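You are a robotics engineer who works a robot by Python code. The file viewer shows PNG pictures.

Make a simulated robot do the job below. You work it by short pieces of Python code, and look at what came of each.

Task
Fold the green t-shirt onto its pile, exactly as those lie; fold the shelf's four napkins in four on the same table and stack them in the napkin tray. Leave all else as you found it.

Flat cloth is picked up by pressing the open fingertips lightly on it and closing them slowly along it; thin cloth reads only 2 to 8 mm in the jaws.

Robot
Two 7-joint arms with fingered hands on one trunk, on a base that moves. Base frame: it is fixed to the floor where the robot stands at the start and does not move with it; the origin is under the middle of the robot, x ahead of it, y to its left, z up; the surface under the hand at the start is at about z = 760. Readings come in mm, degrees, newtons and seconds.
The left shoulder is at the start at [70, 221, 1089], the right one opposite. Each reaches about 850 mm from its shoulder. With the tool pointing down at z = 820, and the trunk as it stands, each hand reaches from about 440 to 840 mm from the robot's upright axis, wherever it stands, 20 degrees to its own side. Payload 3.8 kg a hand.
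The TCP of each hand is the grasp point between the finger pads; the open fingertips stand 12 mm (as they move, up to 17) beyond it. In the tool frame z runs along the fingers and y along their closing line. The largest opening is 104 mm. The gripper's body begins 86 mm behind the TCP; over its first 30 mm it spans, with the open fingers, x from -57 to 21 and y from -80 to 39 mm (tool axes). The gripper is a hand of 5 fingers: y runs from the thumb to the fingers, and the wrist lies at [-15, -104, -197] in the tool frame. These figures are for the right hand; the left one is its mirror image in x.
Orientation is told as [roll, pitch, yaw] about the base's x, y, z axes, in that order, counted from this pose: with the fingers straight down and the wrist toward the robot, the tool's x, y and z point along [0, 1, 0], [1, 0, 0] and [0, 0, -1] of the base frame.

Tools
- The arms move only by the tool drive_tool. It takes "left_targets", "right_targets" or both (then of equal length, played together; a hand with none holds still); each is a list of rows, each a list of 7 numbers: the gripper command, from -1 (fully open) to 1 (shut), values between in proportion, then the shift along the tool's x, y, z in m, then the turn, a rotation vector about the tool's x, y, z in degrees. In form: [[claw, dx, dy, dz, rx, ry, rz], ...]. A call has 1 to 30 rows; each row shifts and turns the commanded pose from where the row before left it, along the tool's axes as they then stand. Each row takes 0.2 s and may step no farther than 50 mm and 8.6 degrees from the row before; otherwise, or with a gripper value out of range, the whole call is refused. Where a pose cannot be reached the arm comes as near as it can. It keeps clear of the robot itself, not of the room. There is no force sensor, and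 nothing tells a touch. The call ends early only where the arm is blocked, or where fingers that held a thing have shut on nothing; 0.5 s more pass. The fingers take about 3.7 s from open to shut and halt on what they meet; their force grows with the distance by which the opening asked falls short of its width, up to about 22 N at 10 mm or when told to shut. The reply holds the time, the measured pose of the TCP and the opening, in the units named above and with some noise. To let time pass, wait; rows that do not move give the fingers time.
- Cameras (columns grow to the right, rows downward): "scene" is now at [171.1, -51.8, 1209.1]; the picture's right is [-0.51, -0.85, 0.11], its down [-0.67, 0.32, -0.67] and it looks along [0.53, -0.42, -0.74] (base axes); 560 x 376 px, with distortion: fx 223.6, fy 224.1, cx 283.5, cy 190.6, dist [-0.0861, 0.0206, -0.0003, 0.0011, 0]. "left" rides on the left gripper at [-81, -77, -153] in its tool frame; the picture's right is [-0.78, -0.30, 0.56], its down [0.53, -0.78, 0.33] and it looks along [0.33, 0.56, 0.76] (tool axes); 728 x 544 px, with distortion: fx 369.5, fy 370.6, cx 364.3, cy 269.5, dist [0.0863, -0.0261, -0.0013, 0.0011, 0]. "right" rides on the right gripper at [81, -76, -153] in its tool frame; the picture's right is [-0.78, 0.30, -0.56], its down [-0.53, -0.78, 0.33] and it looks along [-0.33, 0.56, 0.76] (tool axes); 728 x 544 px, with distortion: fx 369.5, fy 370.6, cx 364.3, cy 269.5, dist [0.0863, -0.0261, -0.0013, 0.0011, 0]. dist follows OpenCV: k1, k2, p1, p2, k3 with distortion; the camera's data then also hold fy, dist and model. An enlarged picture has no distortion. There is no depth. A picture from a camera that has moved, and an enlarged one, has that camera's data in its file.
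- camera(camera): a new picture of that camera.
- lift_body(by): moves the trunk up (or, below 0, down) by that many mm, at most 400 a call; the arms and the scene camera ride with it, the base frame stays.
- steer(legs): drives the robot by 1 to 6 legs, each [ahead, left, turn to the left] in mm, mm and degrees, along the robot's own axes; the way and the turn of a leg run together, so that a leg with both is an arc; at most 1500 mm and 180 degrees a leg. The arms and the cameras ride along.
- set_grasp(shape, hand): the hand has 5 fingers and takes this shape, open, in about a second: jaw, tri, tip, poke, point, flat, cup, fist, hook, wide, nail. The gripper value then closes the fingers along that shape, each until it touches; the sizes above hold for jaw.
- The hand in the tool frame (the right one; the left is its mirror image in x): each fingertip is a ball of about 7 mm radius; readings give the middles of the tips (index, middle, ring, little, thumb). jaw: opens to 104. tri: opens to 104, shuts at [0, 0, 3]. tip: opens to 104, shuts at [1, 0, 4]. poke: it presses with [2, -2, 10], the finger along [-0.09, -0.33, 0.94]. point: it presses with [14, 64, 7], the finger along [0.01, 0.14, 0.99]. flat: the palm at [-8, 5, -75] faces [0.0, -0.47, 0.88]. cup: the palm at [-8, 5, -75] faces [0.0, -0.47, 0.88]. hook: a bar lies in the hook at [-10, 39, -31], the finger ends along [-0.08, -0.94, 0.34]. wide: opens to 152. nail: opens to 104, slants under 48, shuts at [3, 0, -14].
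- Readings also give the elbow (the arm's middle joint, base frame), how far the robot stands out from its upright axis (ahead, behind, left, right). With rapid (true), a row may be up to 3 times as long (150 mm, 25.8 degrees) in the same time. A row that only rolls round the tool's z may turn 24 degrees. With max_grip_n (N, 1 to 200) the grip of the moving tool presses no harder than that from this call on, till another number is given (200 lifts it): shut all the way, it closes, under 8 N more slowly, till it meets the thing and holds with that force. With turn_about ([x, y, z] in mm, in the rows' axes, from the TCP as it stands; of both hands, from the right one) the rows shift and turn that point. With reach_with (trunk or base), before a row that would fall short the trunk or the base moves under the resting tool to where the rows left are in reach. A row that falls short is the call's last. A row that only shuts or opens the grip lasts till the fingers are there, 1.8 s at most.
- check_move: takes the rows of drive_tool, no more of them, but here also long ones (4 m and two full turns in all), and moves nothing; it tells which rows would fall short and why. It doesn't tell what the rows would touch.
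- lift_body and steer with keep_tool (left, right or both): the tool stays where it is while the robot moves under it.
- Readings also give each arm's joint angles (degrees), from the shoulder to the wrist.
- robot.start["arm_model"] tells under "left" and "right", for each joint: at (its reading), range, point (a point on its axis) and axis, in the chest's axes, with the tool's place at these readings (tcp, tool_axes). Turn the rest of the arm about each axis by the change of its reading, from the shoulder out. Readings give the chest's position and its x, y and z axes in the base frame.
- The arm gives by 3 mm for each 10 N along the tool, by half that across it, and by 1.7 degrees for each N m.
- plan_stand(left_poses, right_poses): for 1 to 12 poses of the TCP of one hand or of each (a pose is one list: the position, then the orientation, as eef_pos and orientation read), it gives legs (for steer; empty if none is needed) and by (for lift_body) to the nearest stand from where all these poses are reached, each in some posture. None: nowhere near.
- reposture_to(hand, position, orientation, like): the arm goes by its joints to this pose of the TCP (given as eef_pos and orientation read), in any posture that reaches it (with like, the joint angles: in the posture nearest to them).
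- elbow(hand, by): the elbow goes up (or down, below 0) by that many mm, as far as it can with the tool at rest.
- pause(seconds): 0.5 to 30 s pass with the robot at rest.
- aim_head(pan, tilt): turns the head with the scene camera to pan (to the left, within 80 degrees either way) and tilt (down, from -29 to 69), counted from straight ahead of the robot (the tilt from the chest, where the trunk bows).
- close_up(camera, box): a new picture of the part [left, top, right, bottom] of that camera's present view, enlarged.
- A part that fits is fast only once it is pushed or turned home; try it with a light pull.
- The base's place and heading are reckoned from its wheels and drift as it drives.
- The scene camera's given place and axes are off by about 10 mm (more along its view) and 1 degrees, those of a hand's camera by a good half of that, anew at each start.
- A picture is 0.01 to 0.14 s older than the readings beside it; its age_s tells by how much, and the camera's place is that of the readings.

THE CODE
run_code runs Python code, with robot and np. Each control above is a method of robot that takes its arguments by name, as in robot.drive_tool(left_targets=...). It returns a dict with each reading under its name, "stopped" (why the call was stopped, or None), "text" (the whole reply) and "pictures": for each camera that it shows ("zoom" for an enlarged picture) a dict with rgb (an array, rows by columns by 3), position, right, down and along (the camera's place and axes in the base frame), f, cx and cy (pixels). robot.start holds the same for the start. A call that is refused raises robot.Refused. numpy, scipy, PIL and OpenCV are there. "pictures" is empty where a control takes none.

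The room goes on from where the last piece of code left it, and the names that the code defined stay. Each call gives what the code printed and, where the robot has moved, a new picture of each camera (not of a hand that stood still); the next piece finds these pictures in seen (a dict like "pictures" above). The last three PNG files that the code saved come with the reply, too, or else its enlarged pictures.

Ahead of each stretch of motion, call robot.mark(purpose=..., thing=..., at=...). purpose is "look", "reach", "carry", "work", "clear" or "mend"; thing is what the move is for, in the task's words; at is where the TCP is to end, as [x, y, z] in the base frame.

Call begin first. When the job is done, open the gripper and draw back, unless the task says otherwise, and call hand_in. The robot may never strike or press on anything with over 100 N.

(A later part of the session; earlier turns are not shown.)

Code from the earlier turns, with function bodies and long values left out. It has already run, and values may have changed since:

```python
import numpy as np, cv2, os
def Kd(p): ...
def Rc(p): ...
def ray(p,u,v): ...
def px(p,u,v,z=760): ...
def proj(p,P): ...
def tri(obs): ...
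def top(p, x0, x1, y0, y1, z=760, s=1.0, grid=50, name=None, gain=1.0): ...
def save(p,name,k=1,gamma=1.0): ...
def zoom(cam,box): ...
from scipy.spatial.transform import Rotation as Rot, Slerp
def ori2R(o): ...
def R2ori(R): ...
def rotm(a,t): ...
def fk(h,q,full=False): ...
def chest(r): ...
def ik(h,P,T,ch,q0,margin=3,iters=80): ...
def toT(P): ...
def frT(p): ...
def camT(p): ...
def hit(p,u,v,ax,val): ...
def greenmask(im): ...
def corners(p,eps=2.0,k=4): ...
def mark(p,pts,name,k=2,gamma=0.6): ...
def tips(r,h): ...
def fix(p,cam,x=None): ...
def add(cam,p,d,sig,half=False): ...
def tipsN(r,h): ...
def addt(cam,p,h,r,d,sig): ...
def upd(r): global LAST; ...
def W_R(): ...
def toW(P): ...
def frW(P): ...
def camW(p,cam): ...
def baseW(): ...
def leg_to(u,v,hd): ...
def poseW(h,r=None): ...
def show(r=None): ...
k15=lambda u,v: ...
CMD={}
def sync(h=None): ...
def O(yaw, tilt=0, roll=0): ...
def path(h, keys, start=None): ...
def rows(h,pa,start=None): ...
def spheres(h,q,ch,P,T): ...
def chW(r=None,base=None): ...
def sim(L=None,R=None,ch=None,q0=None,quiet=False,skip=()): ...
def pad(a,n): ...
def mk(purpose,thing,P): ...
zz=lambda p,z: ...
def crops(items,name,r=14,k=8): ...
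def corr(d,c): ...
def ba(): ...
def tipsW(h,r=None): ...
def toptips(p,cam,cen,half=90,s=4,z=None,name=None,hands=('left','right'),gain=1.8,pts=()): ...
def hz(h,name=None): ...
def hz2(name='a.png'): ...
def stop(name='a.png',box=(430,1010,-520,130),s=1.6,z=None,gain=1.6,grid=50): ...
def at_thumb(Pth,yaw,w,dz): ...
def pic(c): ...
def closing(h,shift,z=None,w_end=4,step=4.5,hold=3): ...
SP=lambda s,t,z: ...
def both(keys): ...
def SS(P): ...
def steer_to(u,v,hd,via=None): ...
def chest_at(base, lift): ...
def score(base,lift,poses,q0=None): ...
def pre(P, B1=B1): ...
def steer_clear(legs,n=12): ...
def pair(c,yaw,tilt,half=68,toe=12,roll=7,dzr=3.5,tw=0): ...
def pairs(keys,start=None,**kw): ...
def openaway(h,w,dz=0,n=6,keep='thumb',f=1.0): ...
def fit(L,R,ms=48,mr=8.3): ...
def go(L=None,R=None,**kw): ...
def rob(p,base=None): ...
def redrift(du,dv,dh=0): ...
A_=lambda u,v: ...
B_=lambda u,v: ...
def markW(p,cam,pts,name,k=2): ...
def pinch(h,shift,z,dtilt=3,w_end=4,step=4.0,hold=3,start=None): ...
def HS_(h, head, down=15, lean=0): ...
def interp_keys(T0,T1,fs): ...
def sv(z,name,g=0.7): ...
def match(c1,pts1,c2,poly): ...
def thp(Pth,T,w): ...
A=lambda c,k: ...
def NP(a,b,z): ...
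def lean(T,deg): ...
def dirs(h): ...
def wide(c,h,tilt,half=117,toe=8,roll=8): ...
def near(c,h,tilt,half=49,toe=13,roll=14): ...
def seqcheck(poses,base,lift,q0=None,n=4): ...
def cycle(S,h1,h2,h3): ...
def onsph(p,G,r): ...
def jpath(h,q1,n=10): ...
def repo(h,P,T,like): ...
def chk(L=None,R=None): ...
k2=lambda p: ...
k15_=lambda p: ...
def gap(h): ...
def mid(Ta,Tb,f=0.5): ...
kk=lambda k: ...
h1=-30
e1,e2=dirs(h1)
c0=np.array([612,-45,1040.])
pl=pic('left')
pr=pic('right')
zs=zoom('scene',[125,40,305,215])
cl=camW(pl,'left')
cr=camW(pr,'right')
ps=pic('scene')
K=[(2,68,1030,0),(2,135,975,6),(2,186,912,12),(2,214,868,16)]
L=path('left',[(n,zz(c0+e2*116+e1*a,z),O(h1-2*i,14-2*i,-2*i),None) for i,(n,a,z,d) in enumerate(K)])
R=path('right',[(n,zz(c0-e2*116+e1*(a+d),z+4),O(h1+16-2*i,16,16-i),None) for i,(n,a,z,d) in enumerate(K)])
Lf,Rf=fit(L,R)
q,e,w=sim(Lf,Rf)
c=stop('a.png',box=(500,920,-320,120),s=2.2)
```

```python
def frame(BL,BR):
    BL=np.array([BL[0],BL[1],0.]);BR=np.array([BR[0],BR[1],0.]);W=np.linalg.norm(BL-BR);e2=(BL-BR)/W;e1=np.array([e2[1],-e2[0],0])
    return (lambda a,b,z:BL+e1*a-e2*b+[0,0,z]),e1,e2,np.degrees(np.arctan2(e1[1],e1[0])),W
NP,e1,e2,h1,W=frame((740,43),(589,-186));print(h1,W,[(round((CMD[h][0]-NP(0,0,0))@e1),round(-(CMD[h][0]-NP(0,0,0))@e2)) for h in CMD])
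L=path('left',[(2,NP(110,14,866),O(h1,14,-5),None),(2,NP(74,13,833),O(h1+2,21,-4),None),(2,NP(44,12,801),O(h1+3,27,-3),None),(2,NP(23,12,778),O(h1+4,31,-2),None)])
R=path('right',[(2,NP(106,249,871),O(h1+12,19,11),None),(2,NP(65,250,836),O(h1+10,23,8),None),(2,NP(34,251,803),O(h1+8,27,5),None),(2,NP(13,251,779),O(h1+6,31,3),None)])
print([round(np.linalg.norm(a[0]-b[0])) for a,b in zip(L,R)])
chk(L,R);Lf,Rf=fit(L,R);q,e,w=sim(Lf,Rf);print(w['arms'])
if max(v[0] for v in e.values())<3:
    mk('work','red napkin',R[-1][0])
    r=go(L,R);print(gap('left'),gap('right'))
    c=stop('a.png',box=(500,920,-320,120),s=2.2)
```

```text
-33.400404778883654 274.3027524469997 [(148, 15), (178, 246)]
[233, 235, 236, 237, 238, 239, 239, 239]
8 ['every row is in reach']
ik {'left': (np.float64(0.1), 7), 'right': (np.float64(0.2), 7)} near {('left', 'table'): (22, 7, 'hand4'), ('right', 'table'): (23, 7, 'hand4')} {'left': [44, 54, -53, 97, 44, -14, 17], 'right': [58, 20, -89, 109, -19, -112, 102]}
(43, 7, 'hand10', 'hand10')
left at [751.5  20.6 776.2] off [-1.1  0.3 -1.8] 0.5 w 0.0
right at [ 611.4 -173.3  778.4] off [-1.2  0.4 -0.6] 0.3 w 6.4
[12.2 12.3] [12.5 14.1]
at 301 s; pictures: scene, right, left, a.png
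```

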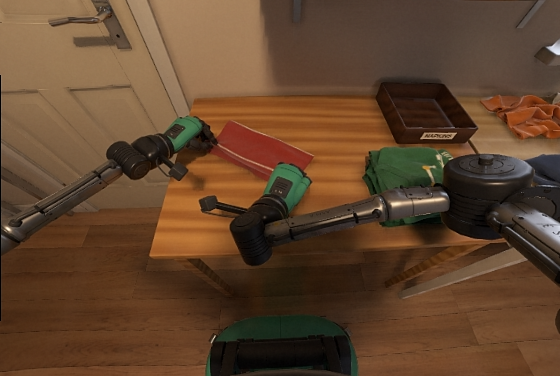

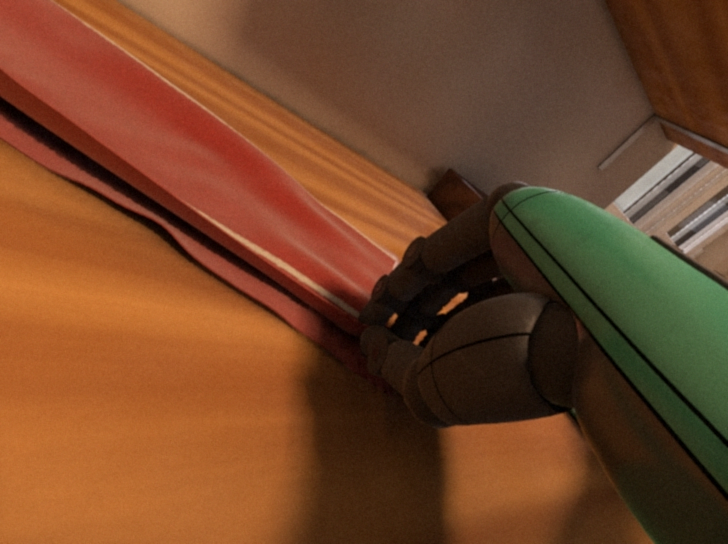

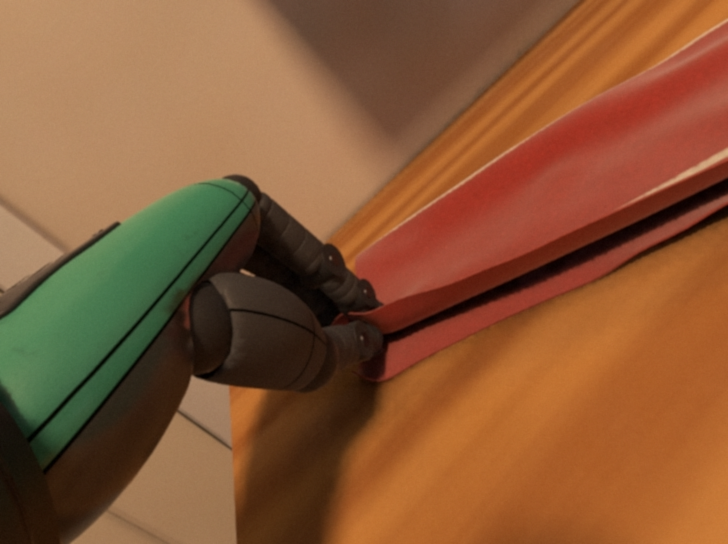

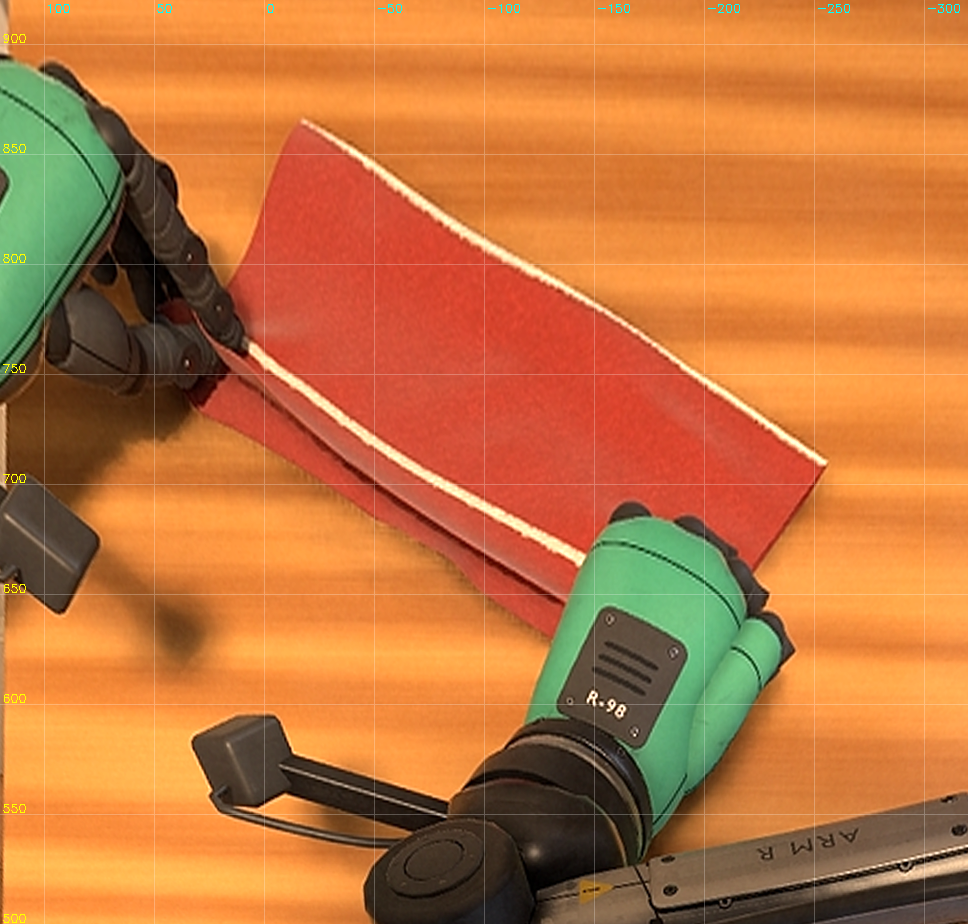

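```python
def release1(NP,h1,bl,br,al=23,ar=13):
    L=path('left',[(3,NP(al-8,bl,781),O(h1+3,17,-2),20),(3,NP(al-42,bl,782),O(h1+3,10,-2),26),(2,NP(al-50,bl+6,812),O(h1+10,8,-4),30)])
    R=path('right',[(3,NP(ar-8,br,782),O(h1+7,17,4),20),(3,NP(ar-40,br,784),O(h1+9,10,6),26),(2,NP(ar-44,br-3,815),O(h1+18,8,8),30)])
    return L,R
L,R=release1(NP,h1,12,251)
h2=h1+90;S=NP(70,137,0)
def near(c,h,tilt,half=46,toe=15,roll=14): return pair(c,h,tilt,half=half,toe=toe,roll=roll,dzr=2.5)
(pl_,tl_),(pr_,tr_)=near(zz(S,795),h2,2)
L+=path('left',[(5,NP(-20,75,822),mid(L[-1][1],tl_,0.5),34),(6,pl_,tl_,34)],start=L[-1])
R+=path('right',[(5,NP(70,225,825),mid(R[-1][1],tr_,0.5),34),(6,pr_,tr_,34)],start=R[-1])
chk(L,R);Lf,Rf=fit(L,R);q,e,w=sim(Lf,Rf);print(w['arms'])
print([sim([a],[b],q0=q,quiet=True)[2]['arms'][0] for a,b in zip(Lf[-6:],Rf[-6:])])
for toe,roll in ((13,14),(15,14),(18,14),(20,12),(15,17)):
    a,b=near(zz(S,795),h2,2,toe=toe,roll=roll);print(toe,roll,sim([[*a,0]],[[*b,0]],q0=q,quiet=True)[2]['arms'])
```

```text
24 ['every row is in reach']
ik {'left': (np.float64(0.3), 3), 'right': (np.float64(0.3), 3)} near {('left', 'table'): (29, 0, 'hand4'), ('right', 'table'): (29, 0, 'hand4'), 'arms': (8, 23, 'hand10', 'hand10')} {'left': [56, 24, -62, 104, 9, -100, 102], 'right': [85, 6, -78, 32, 113, -67, -53]}
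(8, 23, 'hand10', 'hand10')
[48, 41, 32, 22, 13, 8]
13 14 (1, 0, 'hand10', 'hand10')
15 14 (8, 0, 'hand10', 'hand10')
18 14 (19, 0, 'hand10', 'hand10')
20 12 (14, 0, 'hand10', 'hand10')
15 17 (27, 0, 'hand10', 'hand10')
at 301 s; pictures: scene
```

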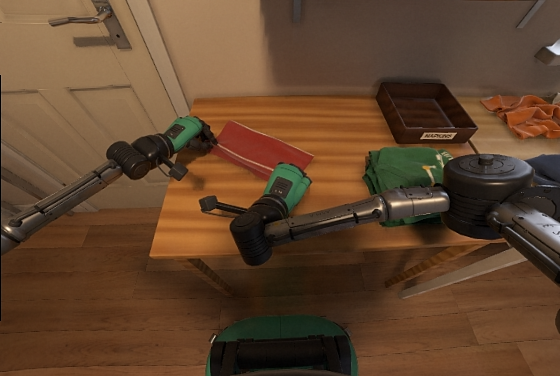

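```python
def near(c,h,tilt,half=46,toe=18,roll=13,tw=0): return pair(c,h,tilt,half=half,toe=toe,roll=roll,dzr=2.5,tw=tw)
L,R=release1(NP,h1,12,251)
(pl_,tl_),(pr_,tr_)=near(zz(S,795),h2,2,tw=-4)
L+=path('left',[(5,NP(-20,75,822),mid(L[-1][1],tl_,0.5),34),(6,pl_,tl_,34)],start=L[-1])
R+=path('right',[(5,NP(70,225,825),mid(R[-1][1],tr_,0.5),34),(6,pr_,tr_,34)],start=R[-1])
Lf,Rf=fit(L,R);q,e,w=sim(Lf,Rf);print(w['arms'])
assert max(v[0] for v in e.values())<3 and w['arms'][0]>10
mk('clear','red napkin',R[7][0])
r=go(L[:8],R[:8])
c=stop('a.png',box=(540,900,-300,100),s=2.4)
Lrest,Rrest=L[8:],R[8:]
```

```text
ik {'left': (np.float64(0.3), 3), 'right': (np.float64(0.3), 3)} near {('left', 'table'): (29, 0, 'hand4'), ('right', 'table'): (29, 0, 'hand4'), 'arms': (13, 23, 'hand10', 'hand10')} {'left': [56, 27, -62, 106, 12, -95, 97], 'right': [85, 9, -79, 37, 112, -65, -51]}
(13, 23, 'hand10', 'hand10')
left at [707.1  43.5 809.8] off [-0.5  0.7 -2.2] 0.3 w 30.4
right at [ 576.6 -146.6  814.8] off [-1.   0.4 -0.2] 0.6 w 28.6
at 303 s; pictures: scene, right, left, a.png
```

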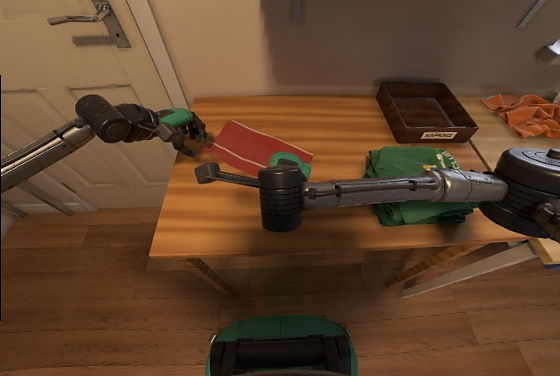

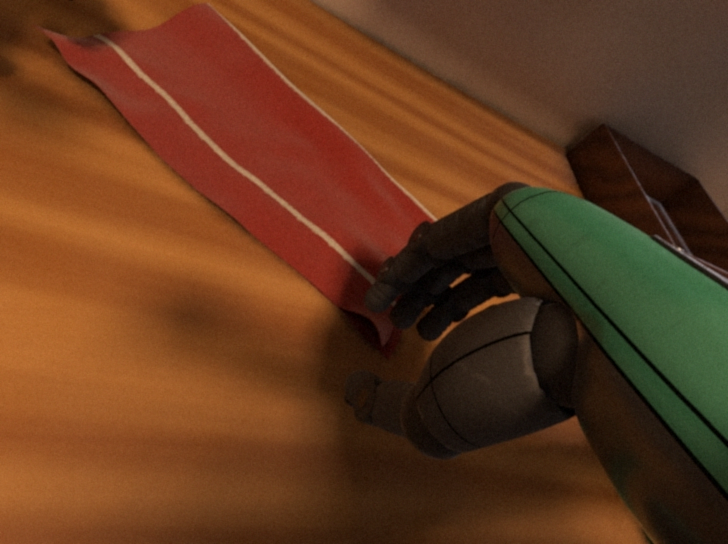

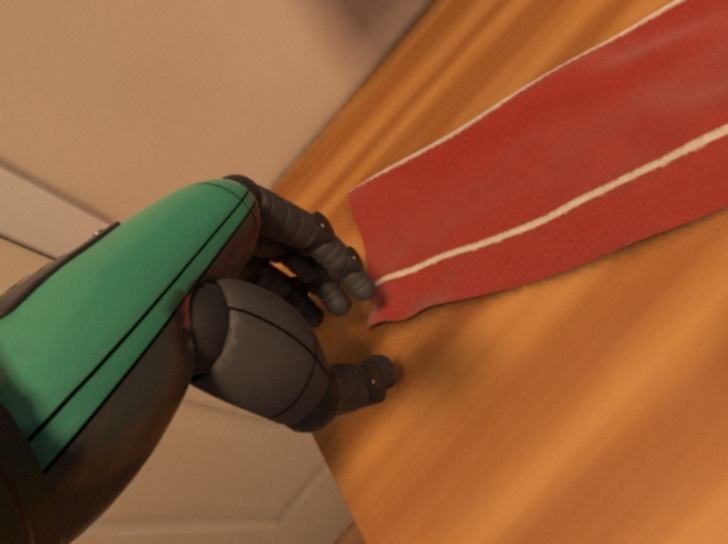

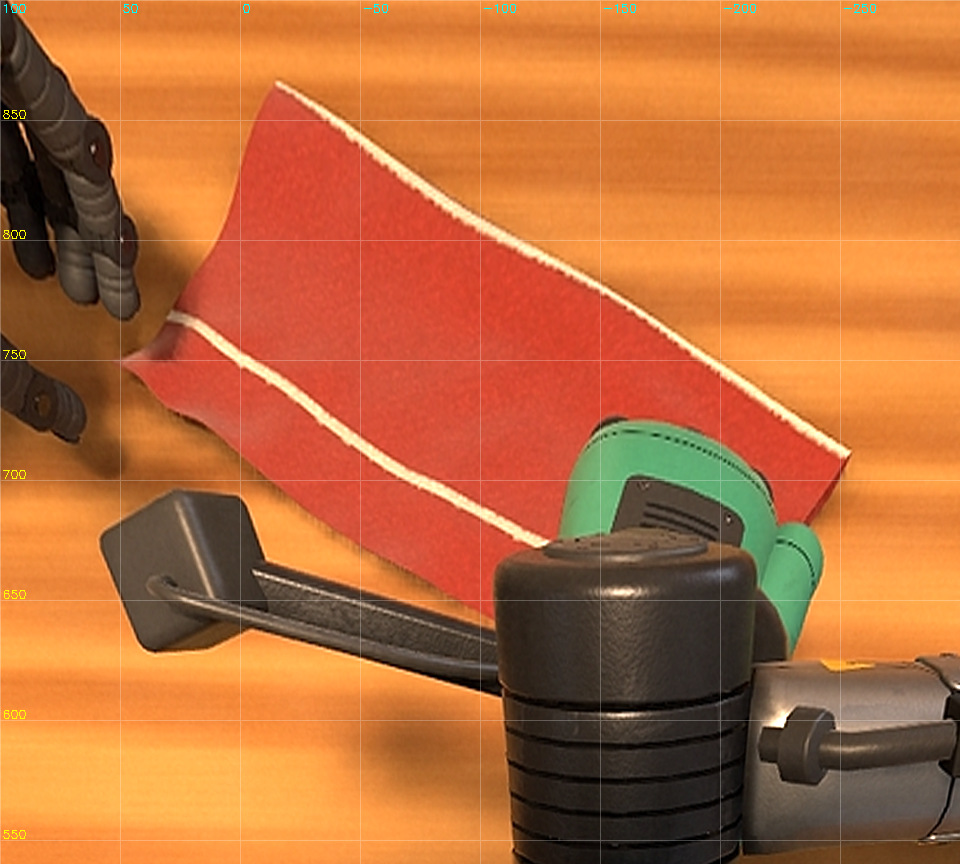

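```python
S=np.array([724.5,-102.5,0]);h2=62.5
(pl_,tl_),(pr_,tr_)=near(zz(S,780),h2,2,tw=-9)
L=path('left',[(5,NP(-20,75,822),mid(CMD['left'][1],tl_,0.5),34),(5,pl_+[-4,2,14],tl_,34),(2,pl_,tl_,34)])
R=path('right',[(5,NP(70,225,825),mid(CMD['right'][1],tr_,0.5),34),(5,pr_+[2,-6,14],tr_,34),(2,pr_,tr_,34)])
Lf,Rf=fit(L,R);q,e,w=sim(Lf,Rf);print(w['arms'],len(Lf))
assert max(v[0] for v in e.values())<3 and w['arms'][0]>8
mk('reach','red napkin',pr_)
r=go(L,R)
print(tipsW('left').round(1),tipsW('right').round(1))
pl=pic('left');pr=pic('right')
toptips(pl,'left',(720,-100),half=110,s=3.5,z=763,name='b.png');toptips(pr,'right',(720,-100),half=110,s=3.5,z=763,name='c.png')
zs=zoom('scene',[200,100,330,210]);save(zs,'zs.png',1.6,0.7)
```

```text
ik {'left': (np.float64(0.2), 19), 'right': (np.float64(0.1), 18)} near {'arms': (13, 21, 'hand10', 'hand10')} {'left': [54, 27, -62, 105, 10, -94, 98], 'right': [84, 2, -77, 26, 112, -66, -56]}
(13, 21, 'hand10', 'hand10') 22
left at [683.2 -80.  777.9] off [-0.5  1.3 -2.1] 0.2 w 34.2
right at [ 764.2 -123.1  782. ] off [-1.1  0.7 -0.5] 0.3 w 33.2
[[706.2 -71.2 775.3]
 [697.4 -58.  772.3]
 [686.3 -43.8 772.6]
 [680.1 -27.8 780.7]
 [664.1 -94.3 773.6]] [[ 765.2  -98.1  780.5]
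 [ 782.2 -103.2  776.8]
 [ 796.  -108.   775.3]
 [ 815.3 -111.6  784.1]
 [ 755.5 -146.3  778.1]]
at 308 s; pictures: scene, right, left, b.png, c.png, zs.png
```

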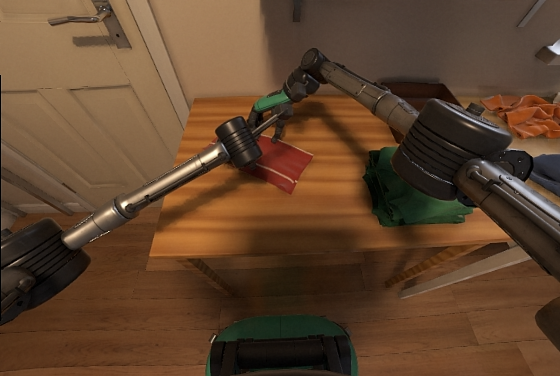

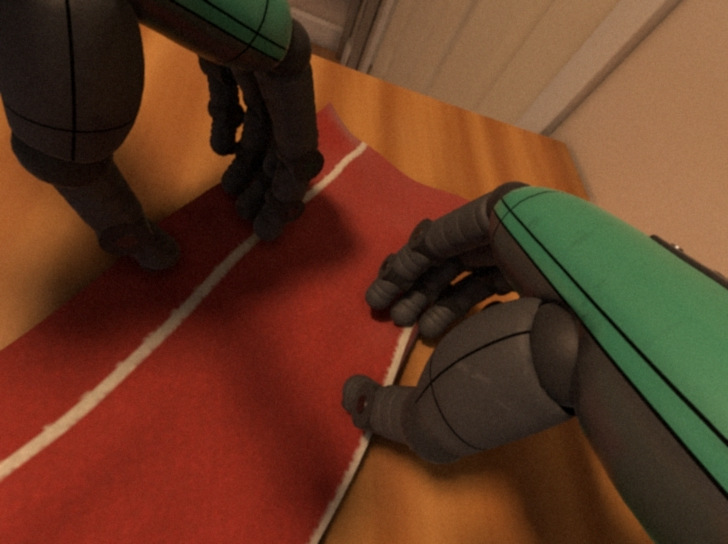

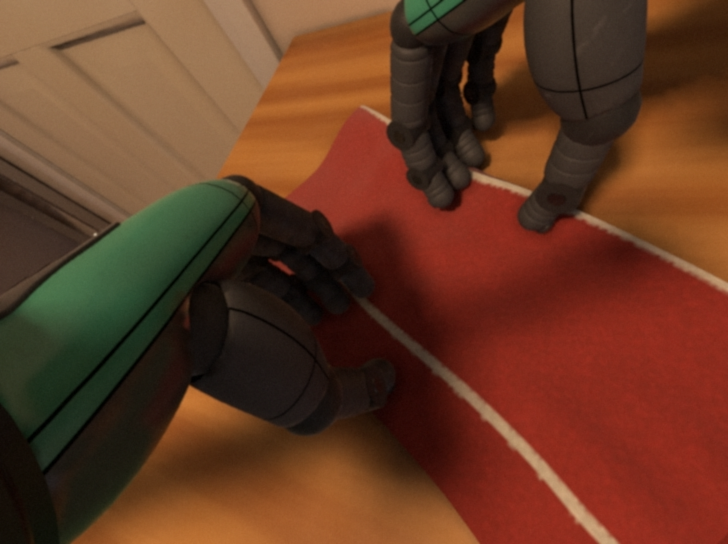

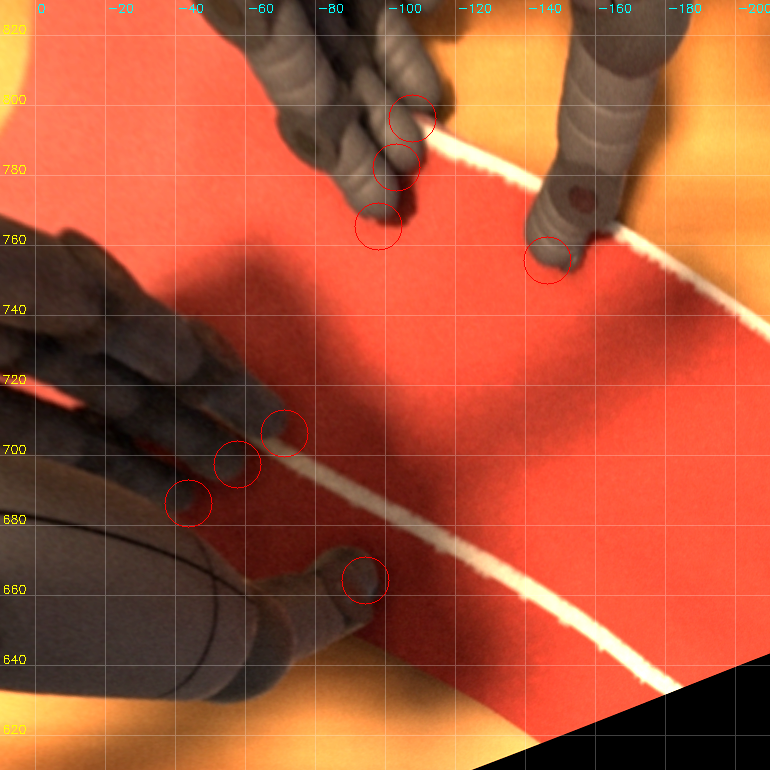

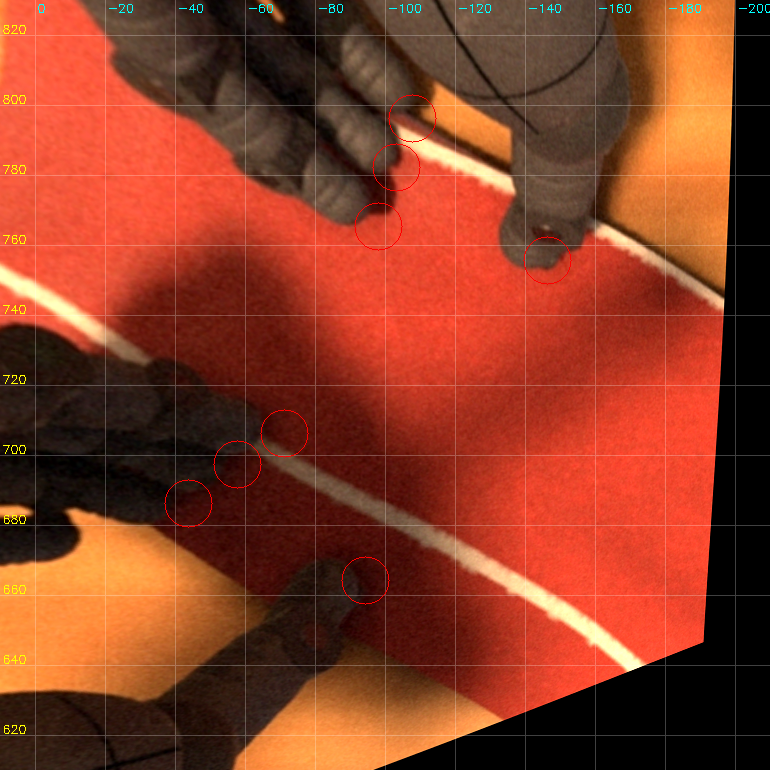

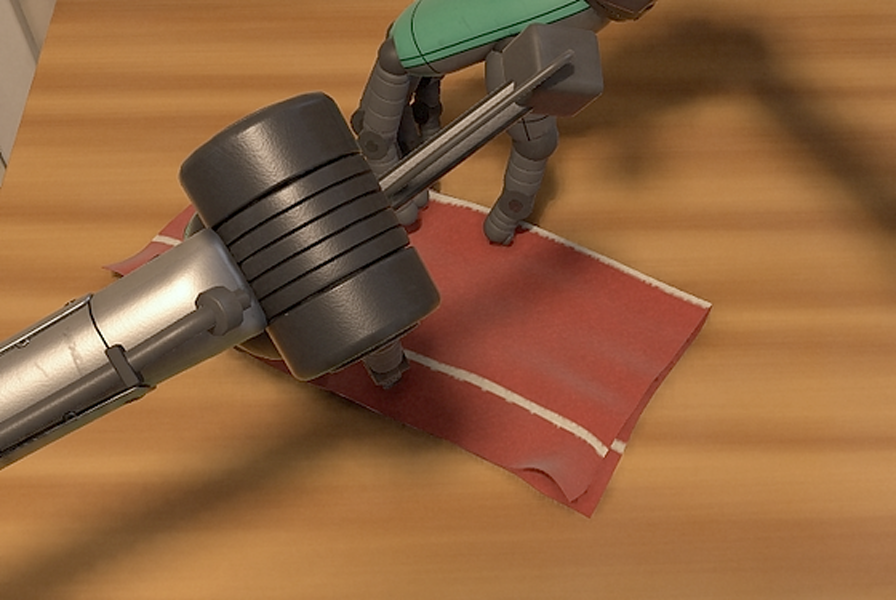

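```python
def tl(T,d): return T@Rot.from_euler('x',-d,degrees=True).as_matrix()
L=path('left',[(2,zz(pl_,771),tl(tl_,1.3),None)]);R=path('right',[(2,zz(pr_,772),tl(tr_,1.3),None)])
L+=pinch('left',-2,771,dtilt=2,start=L[-1]);R+=pinch('right',-2,772,dtilt=2,start=R[-1])
L+=path('left',[(3,L[-1][0]+[-6,0,30],None,None)],start=L[-1]);R+=path('right',[(3,R[-1][0]+[-6,0,31],None,None)],start=R[-1])
mk('work','red napkin',R[-1][0])
r=go(L,R,max_grip_n=12);print(gap('left'),gap('right'))
zr=zoom('right',[130,130,480,450]);sv(zr,'zr.png',0.55)
zl=zoom('left',[280,110,620,420]);sv(zl,'zl.png',0.55)
```

```text
left at [675.9 -80.9 799. ] off [-0.2  1.5 -2. ] 0.5 w 7.8
right at [ 757.9 -124.8  802.3] off [-0.7  0.9 -0.7] 0.3 w 5.2
[15.3 15.2] [15.5 18.9]
zr.png (543, 728, 3)
zl.png (543, 728, 3)
at 312 s; pictures: scene, right, left, zr.png, zl.png
```

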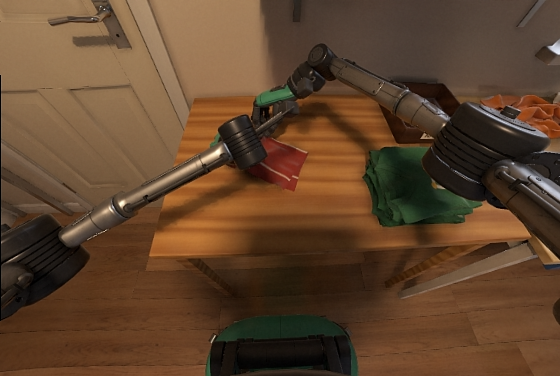

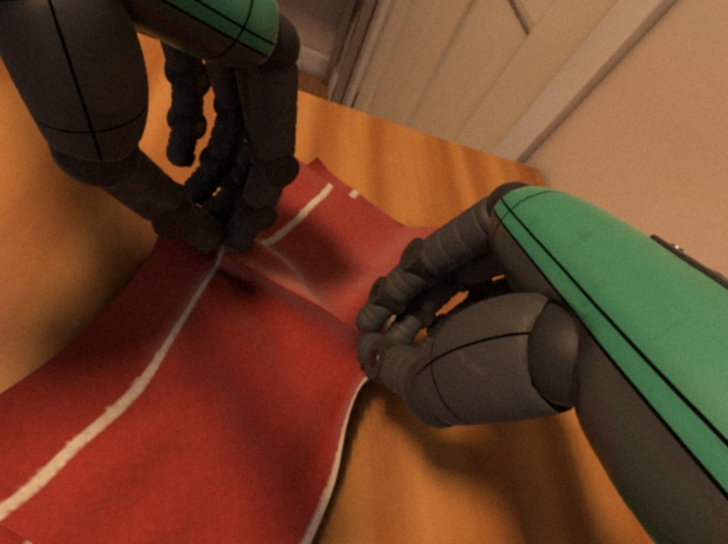

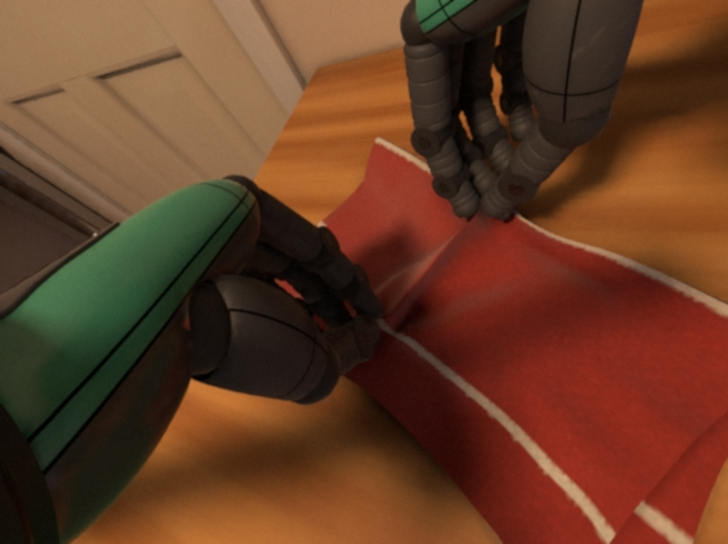

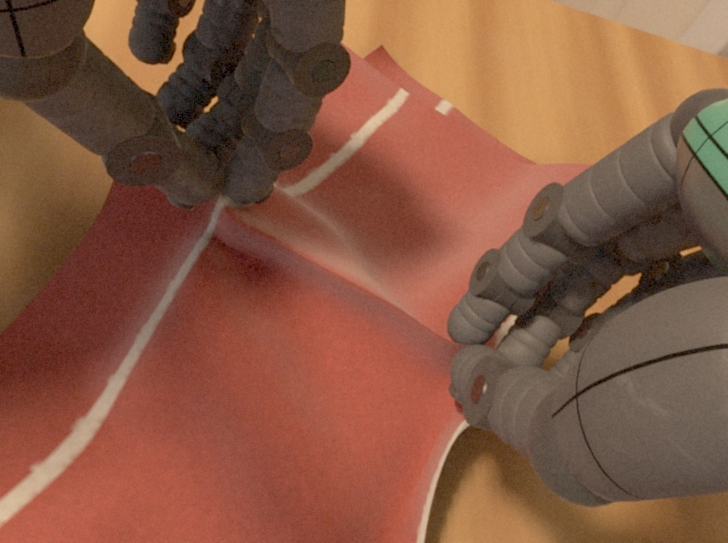

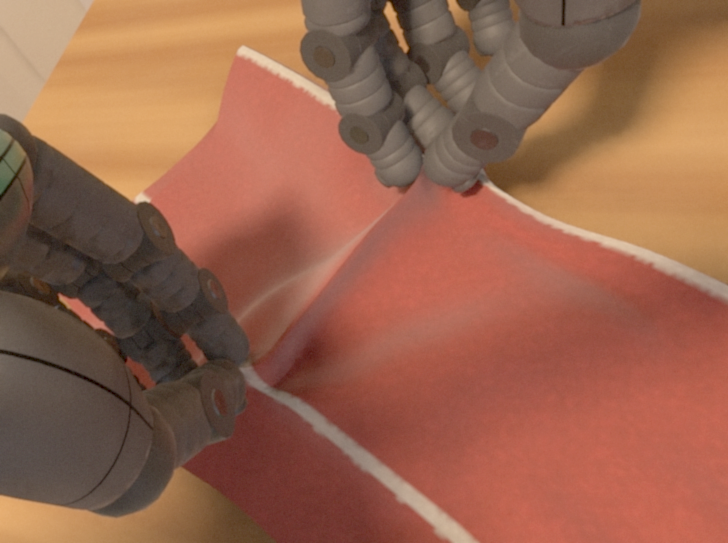

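```python
zs=zoom('scene',[225,135,315,200]);save(zs,'zs.png',1.8,0.6)
zr=zoom('right',[130,190,290,310]);sv(zr,'zr.png',0.45)
zl=zoom('left',[420,150,560,260]);sv(zl,'zl.png',0.55)
print(tipsW('left').round(1),tipsW('right').round(1))
```

```text
zr.png (543, 728, 3)
zl.png (543, 728, 3)
[[688.5 -80.6 798.4]
 [674.9 -68.5 795.5]
 [666.  -55.  794.1]
 [655.9 -40.3 802.1]
 [673.4 -83.3 798.9]] [[ 755.  -114.2  800.2]
 [ 771.  -120.4  796.8]
 [ 783.9 -128.4  796.9]
 [ 802.5 -134.9  803.9]
 [ 755.1 -129.6  801.1]]
at 312 s; pictures: zs.png, zr.png, zl.png
```

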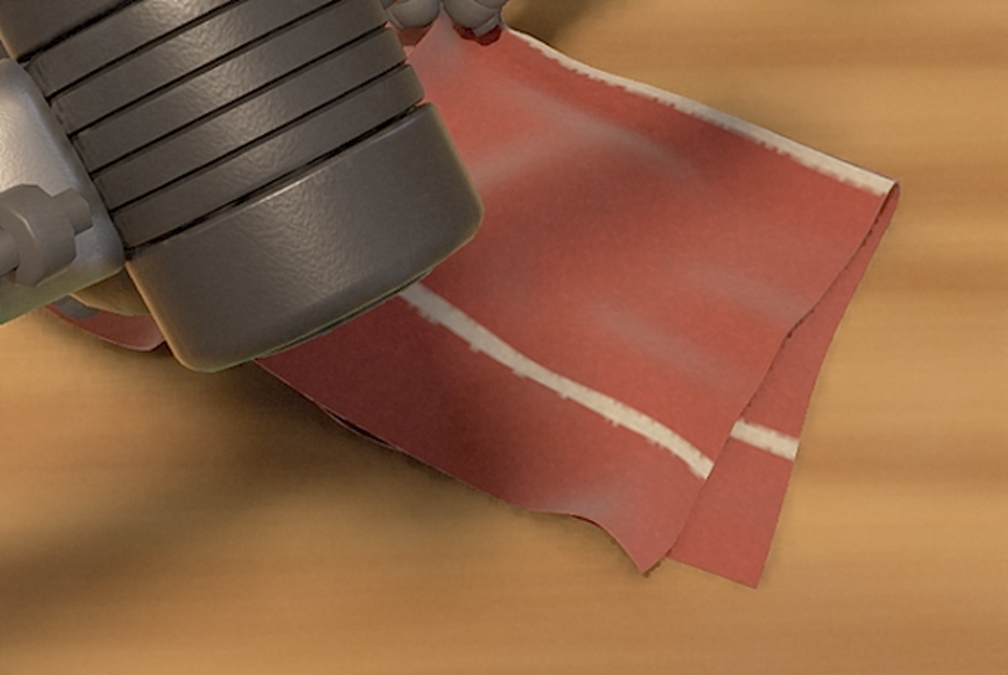

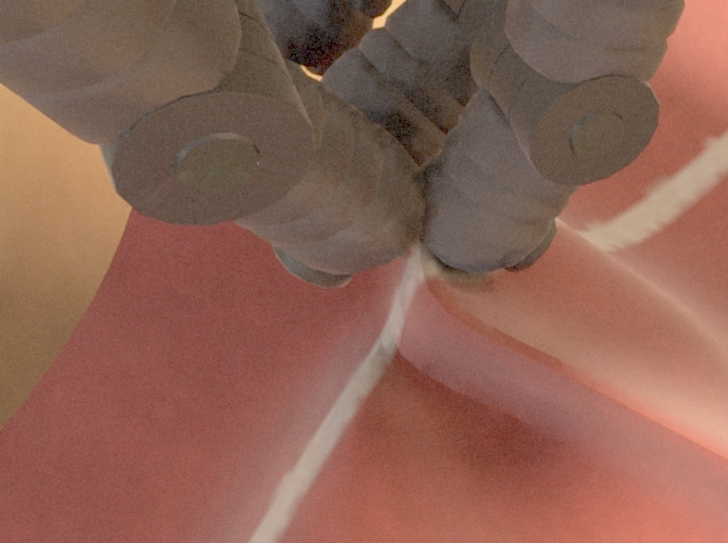

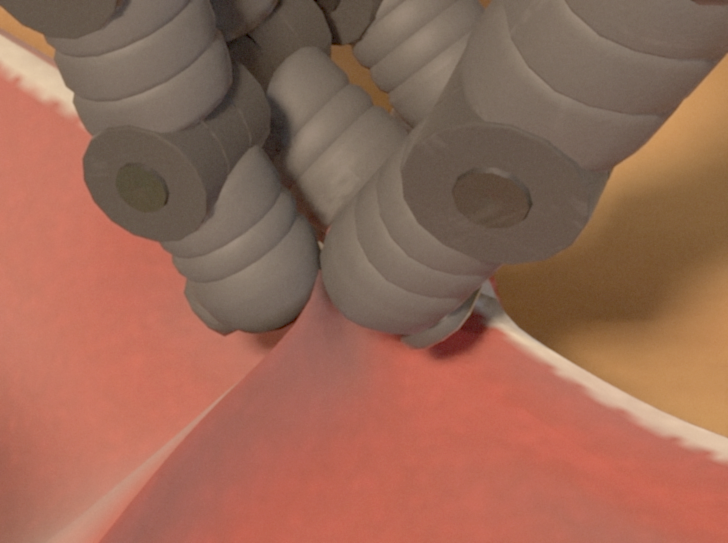

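```python
Tl=tl(tl_,1.3);Tr=tl(tr_,1.3)
L=path('left',[(3,zz(pl_,772),Tl,None),(6,zz(pl_,771),Tl,44),(1,zz(pl_,768),Tl,44)])
R=path('right',[(3,zz(pr_,773),Tr,None),(6,zz(pr_,772),Tr,44),(1,zz(pr_,769),Tr,44)])
mk('mend','red napkin',R[-1][0])
r=go(L,R);print(tipsW('left').round(1),tipsW('right').round(1))
zs=zoom('scene',[200,100,330,210]);save(zs,'zs.png',1.6,0.7)
zr=zoom('right',[80,130,480,480]);sv(zr,'zr.png',0.5)
zl=zoom('left',[280,110,620,420]);sv(zl,'zl.png',0.55)
```

```text
left at [684.1 -79.1 771.3] off [0.4 2.1 3.3] 0.8 w 33.4
right at [ 765.7 -120.4  774.9] off [0.4 3.3 5.9] 0.6 w 31.4
[[703.7 -72.8 770.1]
 [700.5 -55.8 768. ]
 [686.  -44.9 766.1]
 [675.9 -30.6 774.8]
 [670.6 -91.2 769.7]] [[ 766.   -99.2  773.5]
 [ 784.3  -96.8  770.3]
 [ 798.1 -106.9  770.9]
 [ 815.5 -114.   778.5]
 [ 759.3 -136.4  772. ]]
zr.png (543, 728, 3)
zl.png (543, 728, 3)
at 316 s; pictures: scene, right, left, zs.png, zr.png, zl.png
```

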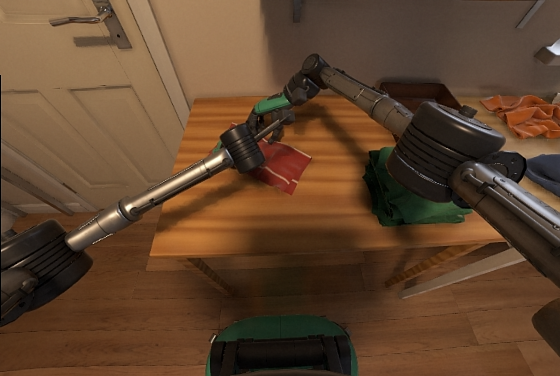

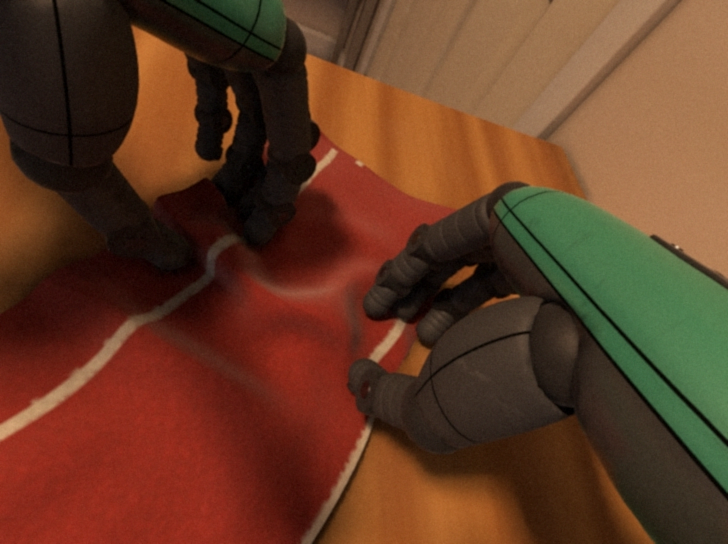

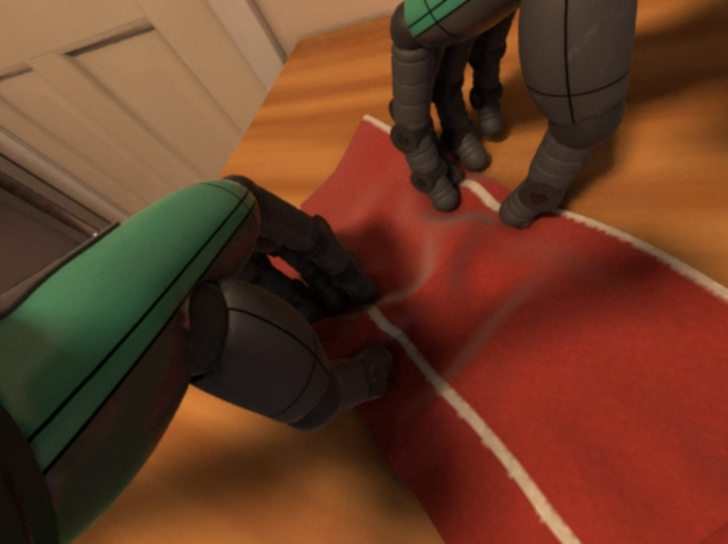

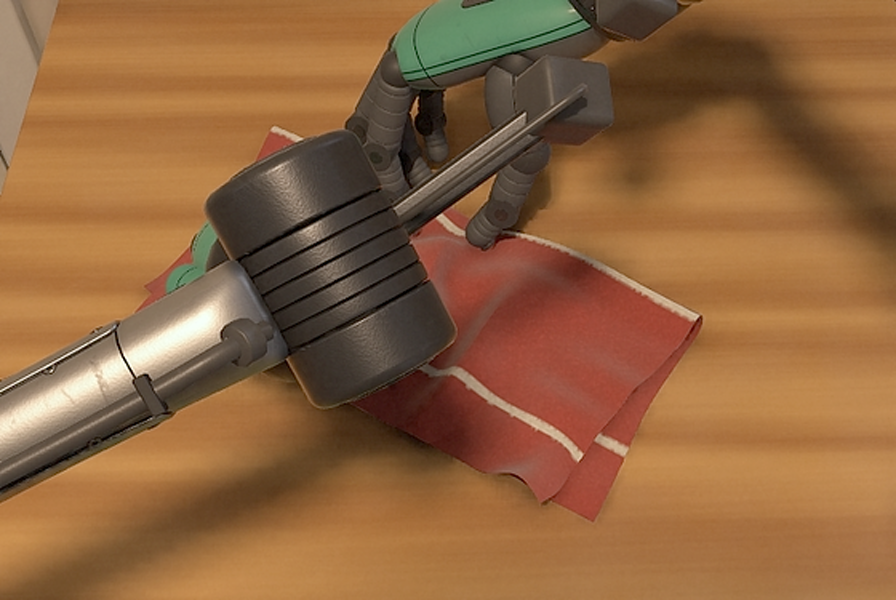

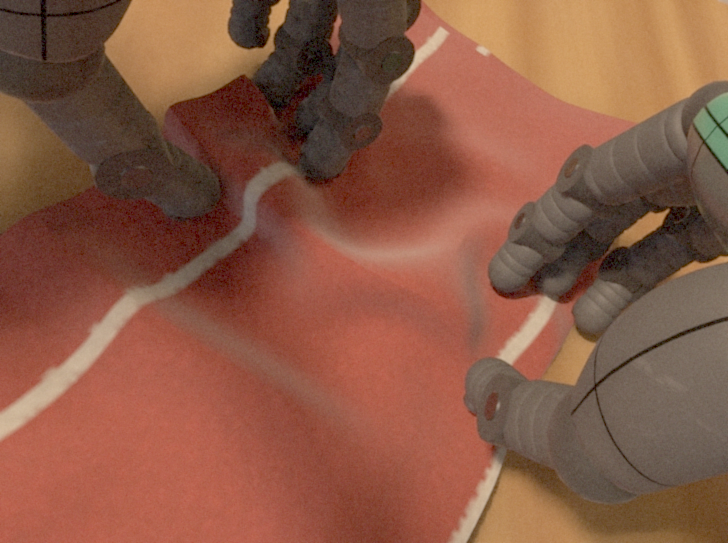

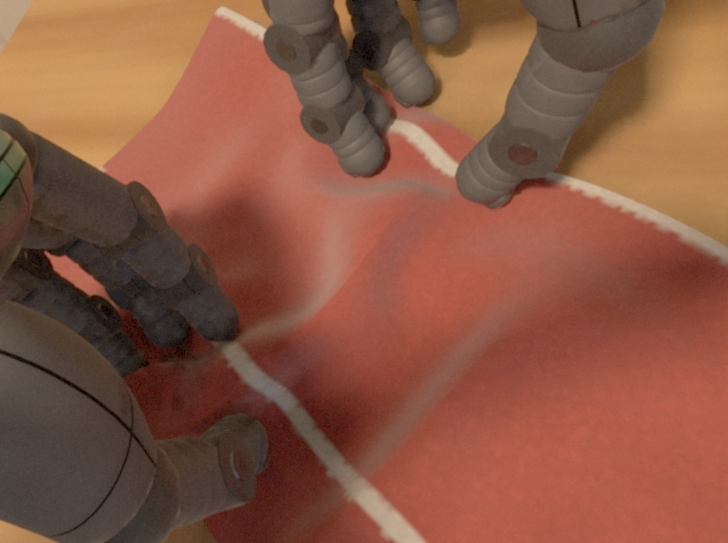

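```python
L=path('left',[(1,zz(pl_,772),Tl,46),(3,zz(pl_,772),Tl,46),(1,zz(pl_,771),Tl,46)])
R=path('right',[(1,zz(pr_,774),Tr,46),(3,zz(pr_,774),Tr,46),(1,zz(pr_,773),Tr,46)])
r=go(L,R,max_grip_n=20);print(tipsW('left').round(1),tipsW('right').round(1))
zr=zoom('right',[80,130,480,480]);sv(zr,'zr0.png',0.5)
L=pinch('left',-2,771,dtilt=2);R=pinch('right',-2,773,dtilt=2)
r=go(L,R,max_grip_n=20);print(gap('left'),gap('right'));print(tipsW('left').round(1),tipsW('right').round(1))
zr=zoom('right',[80,130,480,480]);sv(zr,'zr.png',0.5)
zl=zoom('left',[280,110,620,420]);sv(zl,'zl.png',0.55)
```

```text
left at [684.2 -80.2 773. ] off [0.5 1.1 2. ] 0.2 w 47.8
right at [ 764.5 -121.3  776.3] off [-0.8  2.4  3.3] 0.5 w 47.6
[[ 712.8  -67.3  772.3]
 [ 703.   -54.1  769.8]
 [ 693.3  -39.9  768.1]
 [ 684.3  -26.1  777.5]
 [ 659.2 -100.   767.9]] [[ 767.8  -90.6  775. ]
 [ 783.6  -95.2  771.1]
 [ 799.3 -100.5  771.3]
 [ 817.4 -105.6  779.8]
 [ 752.4 -150.8  771.6]]
zr0.png (543, 728, 3)
left at [681.8 -81.  772.4] off [-0.2  1.4  1.4] 0.5 w 8.0
right at [ 763.9 -122.7  776.5] off [-0.8  3.   3.5] 0.4 w 6.0
[14.3 17.3] [ 9.7 13.6]
[[695.4 -80.5 771.4]
 [683.6 -67.7 767.8]
 [671.8 -54.7 767.2]
 [661.7 -40.6 775.4]
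 [681.7 -84.2 772.6]] [[ 758.6 -112.7  775.5]
 [ 775.9 -118.1  773.1]
 [ 791.1 -124.4  769.8]
 [ 808.4 -129.7  779.2]
 [ 763.8 -120.2  778.8]]
zr.png (543, 728, 3)
zl.png (543, 728, 3)
at 321 s; pictures: scene, right, left, zr0.png, zr.png, zl.png
```

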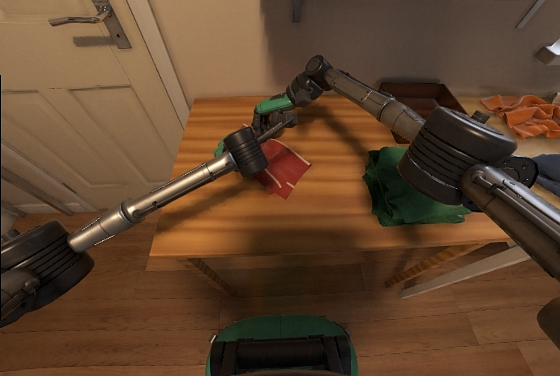

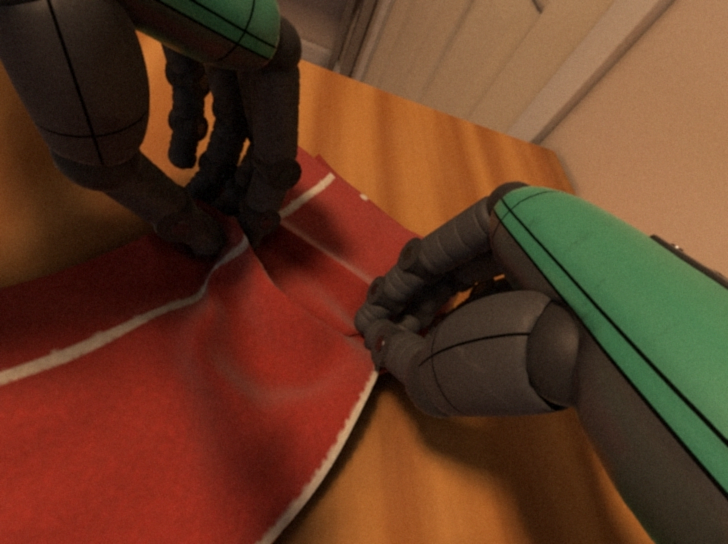

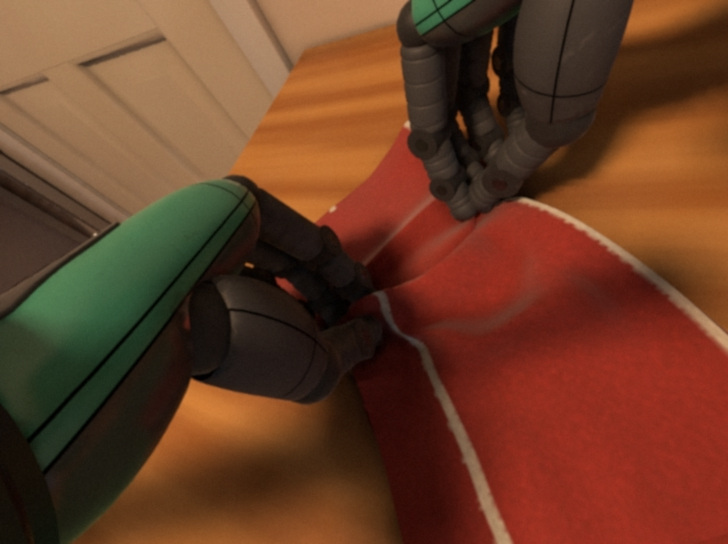

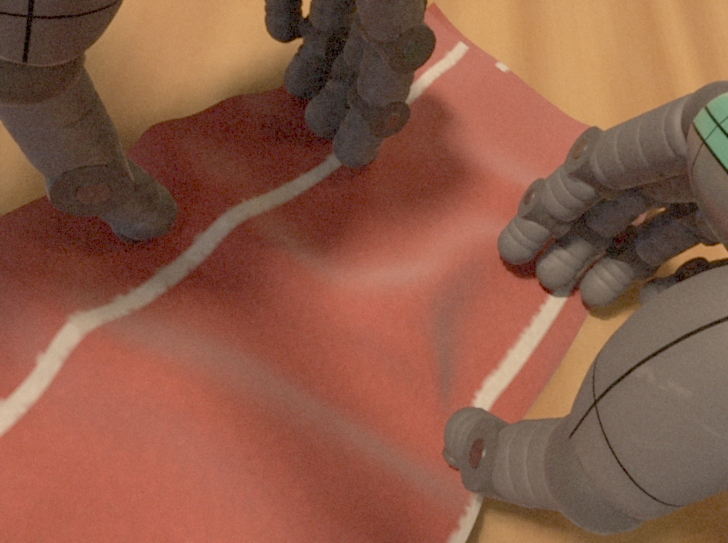

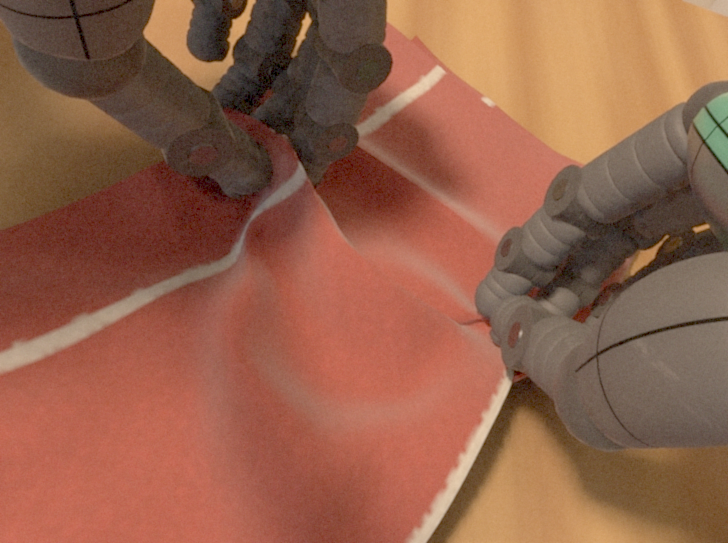

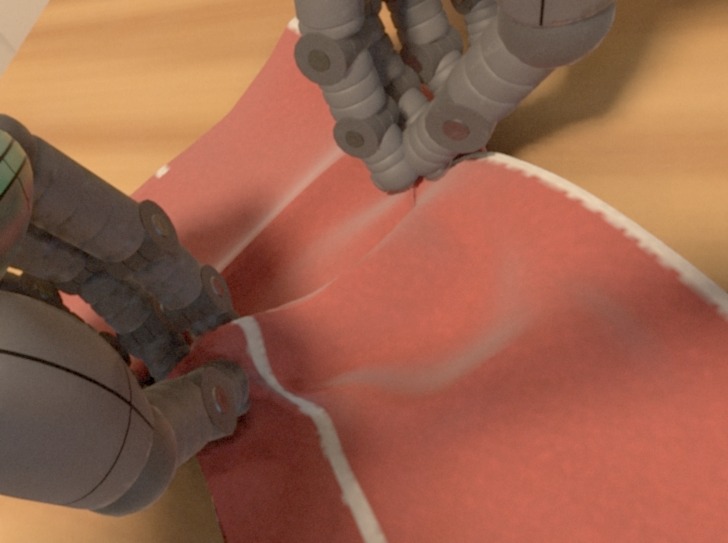

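```python
zs=zoom('scene',[215,115,325,210]);save(zs,'zs.png',1.8,0.7)
zl=zoom('left',[420,150,560,260]);sv(zl,'zl.png',0.55)
zr=zoom('right',[150,170,320,320]);sv(zr,'zr.png',0.45)
```

```text
zl.png (543, 728, 3)
zr.png (543, 728, 3)
at 321 s; pictures: zs.png, zl.png, zr.png
```

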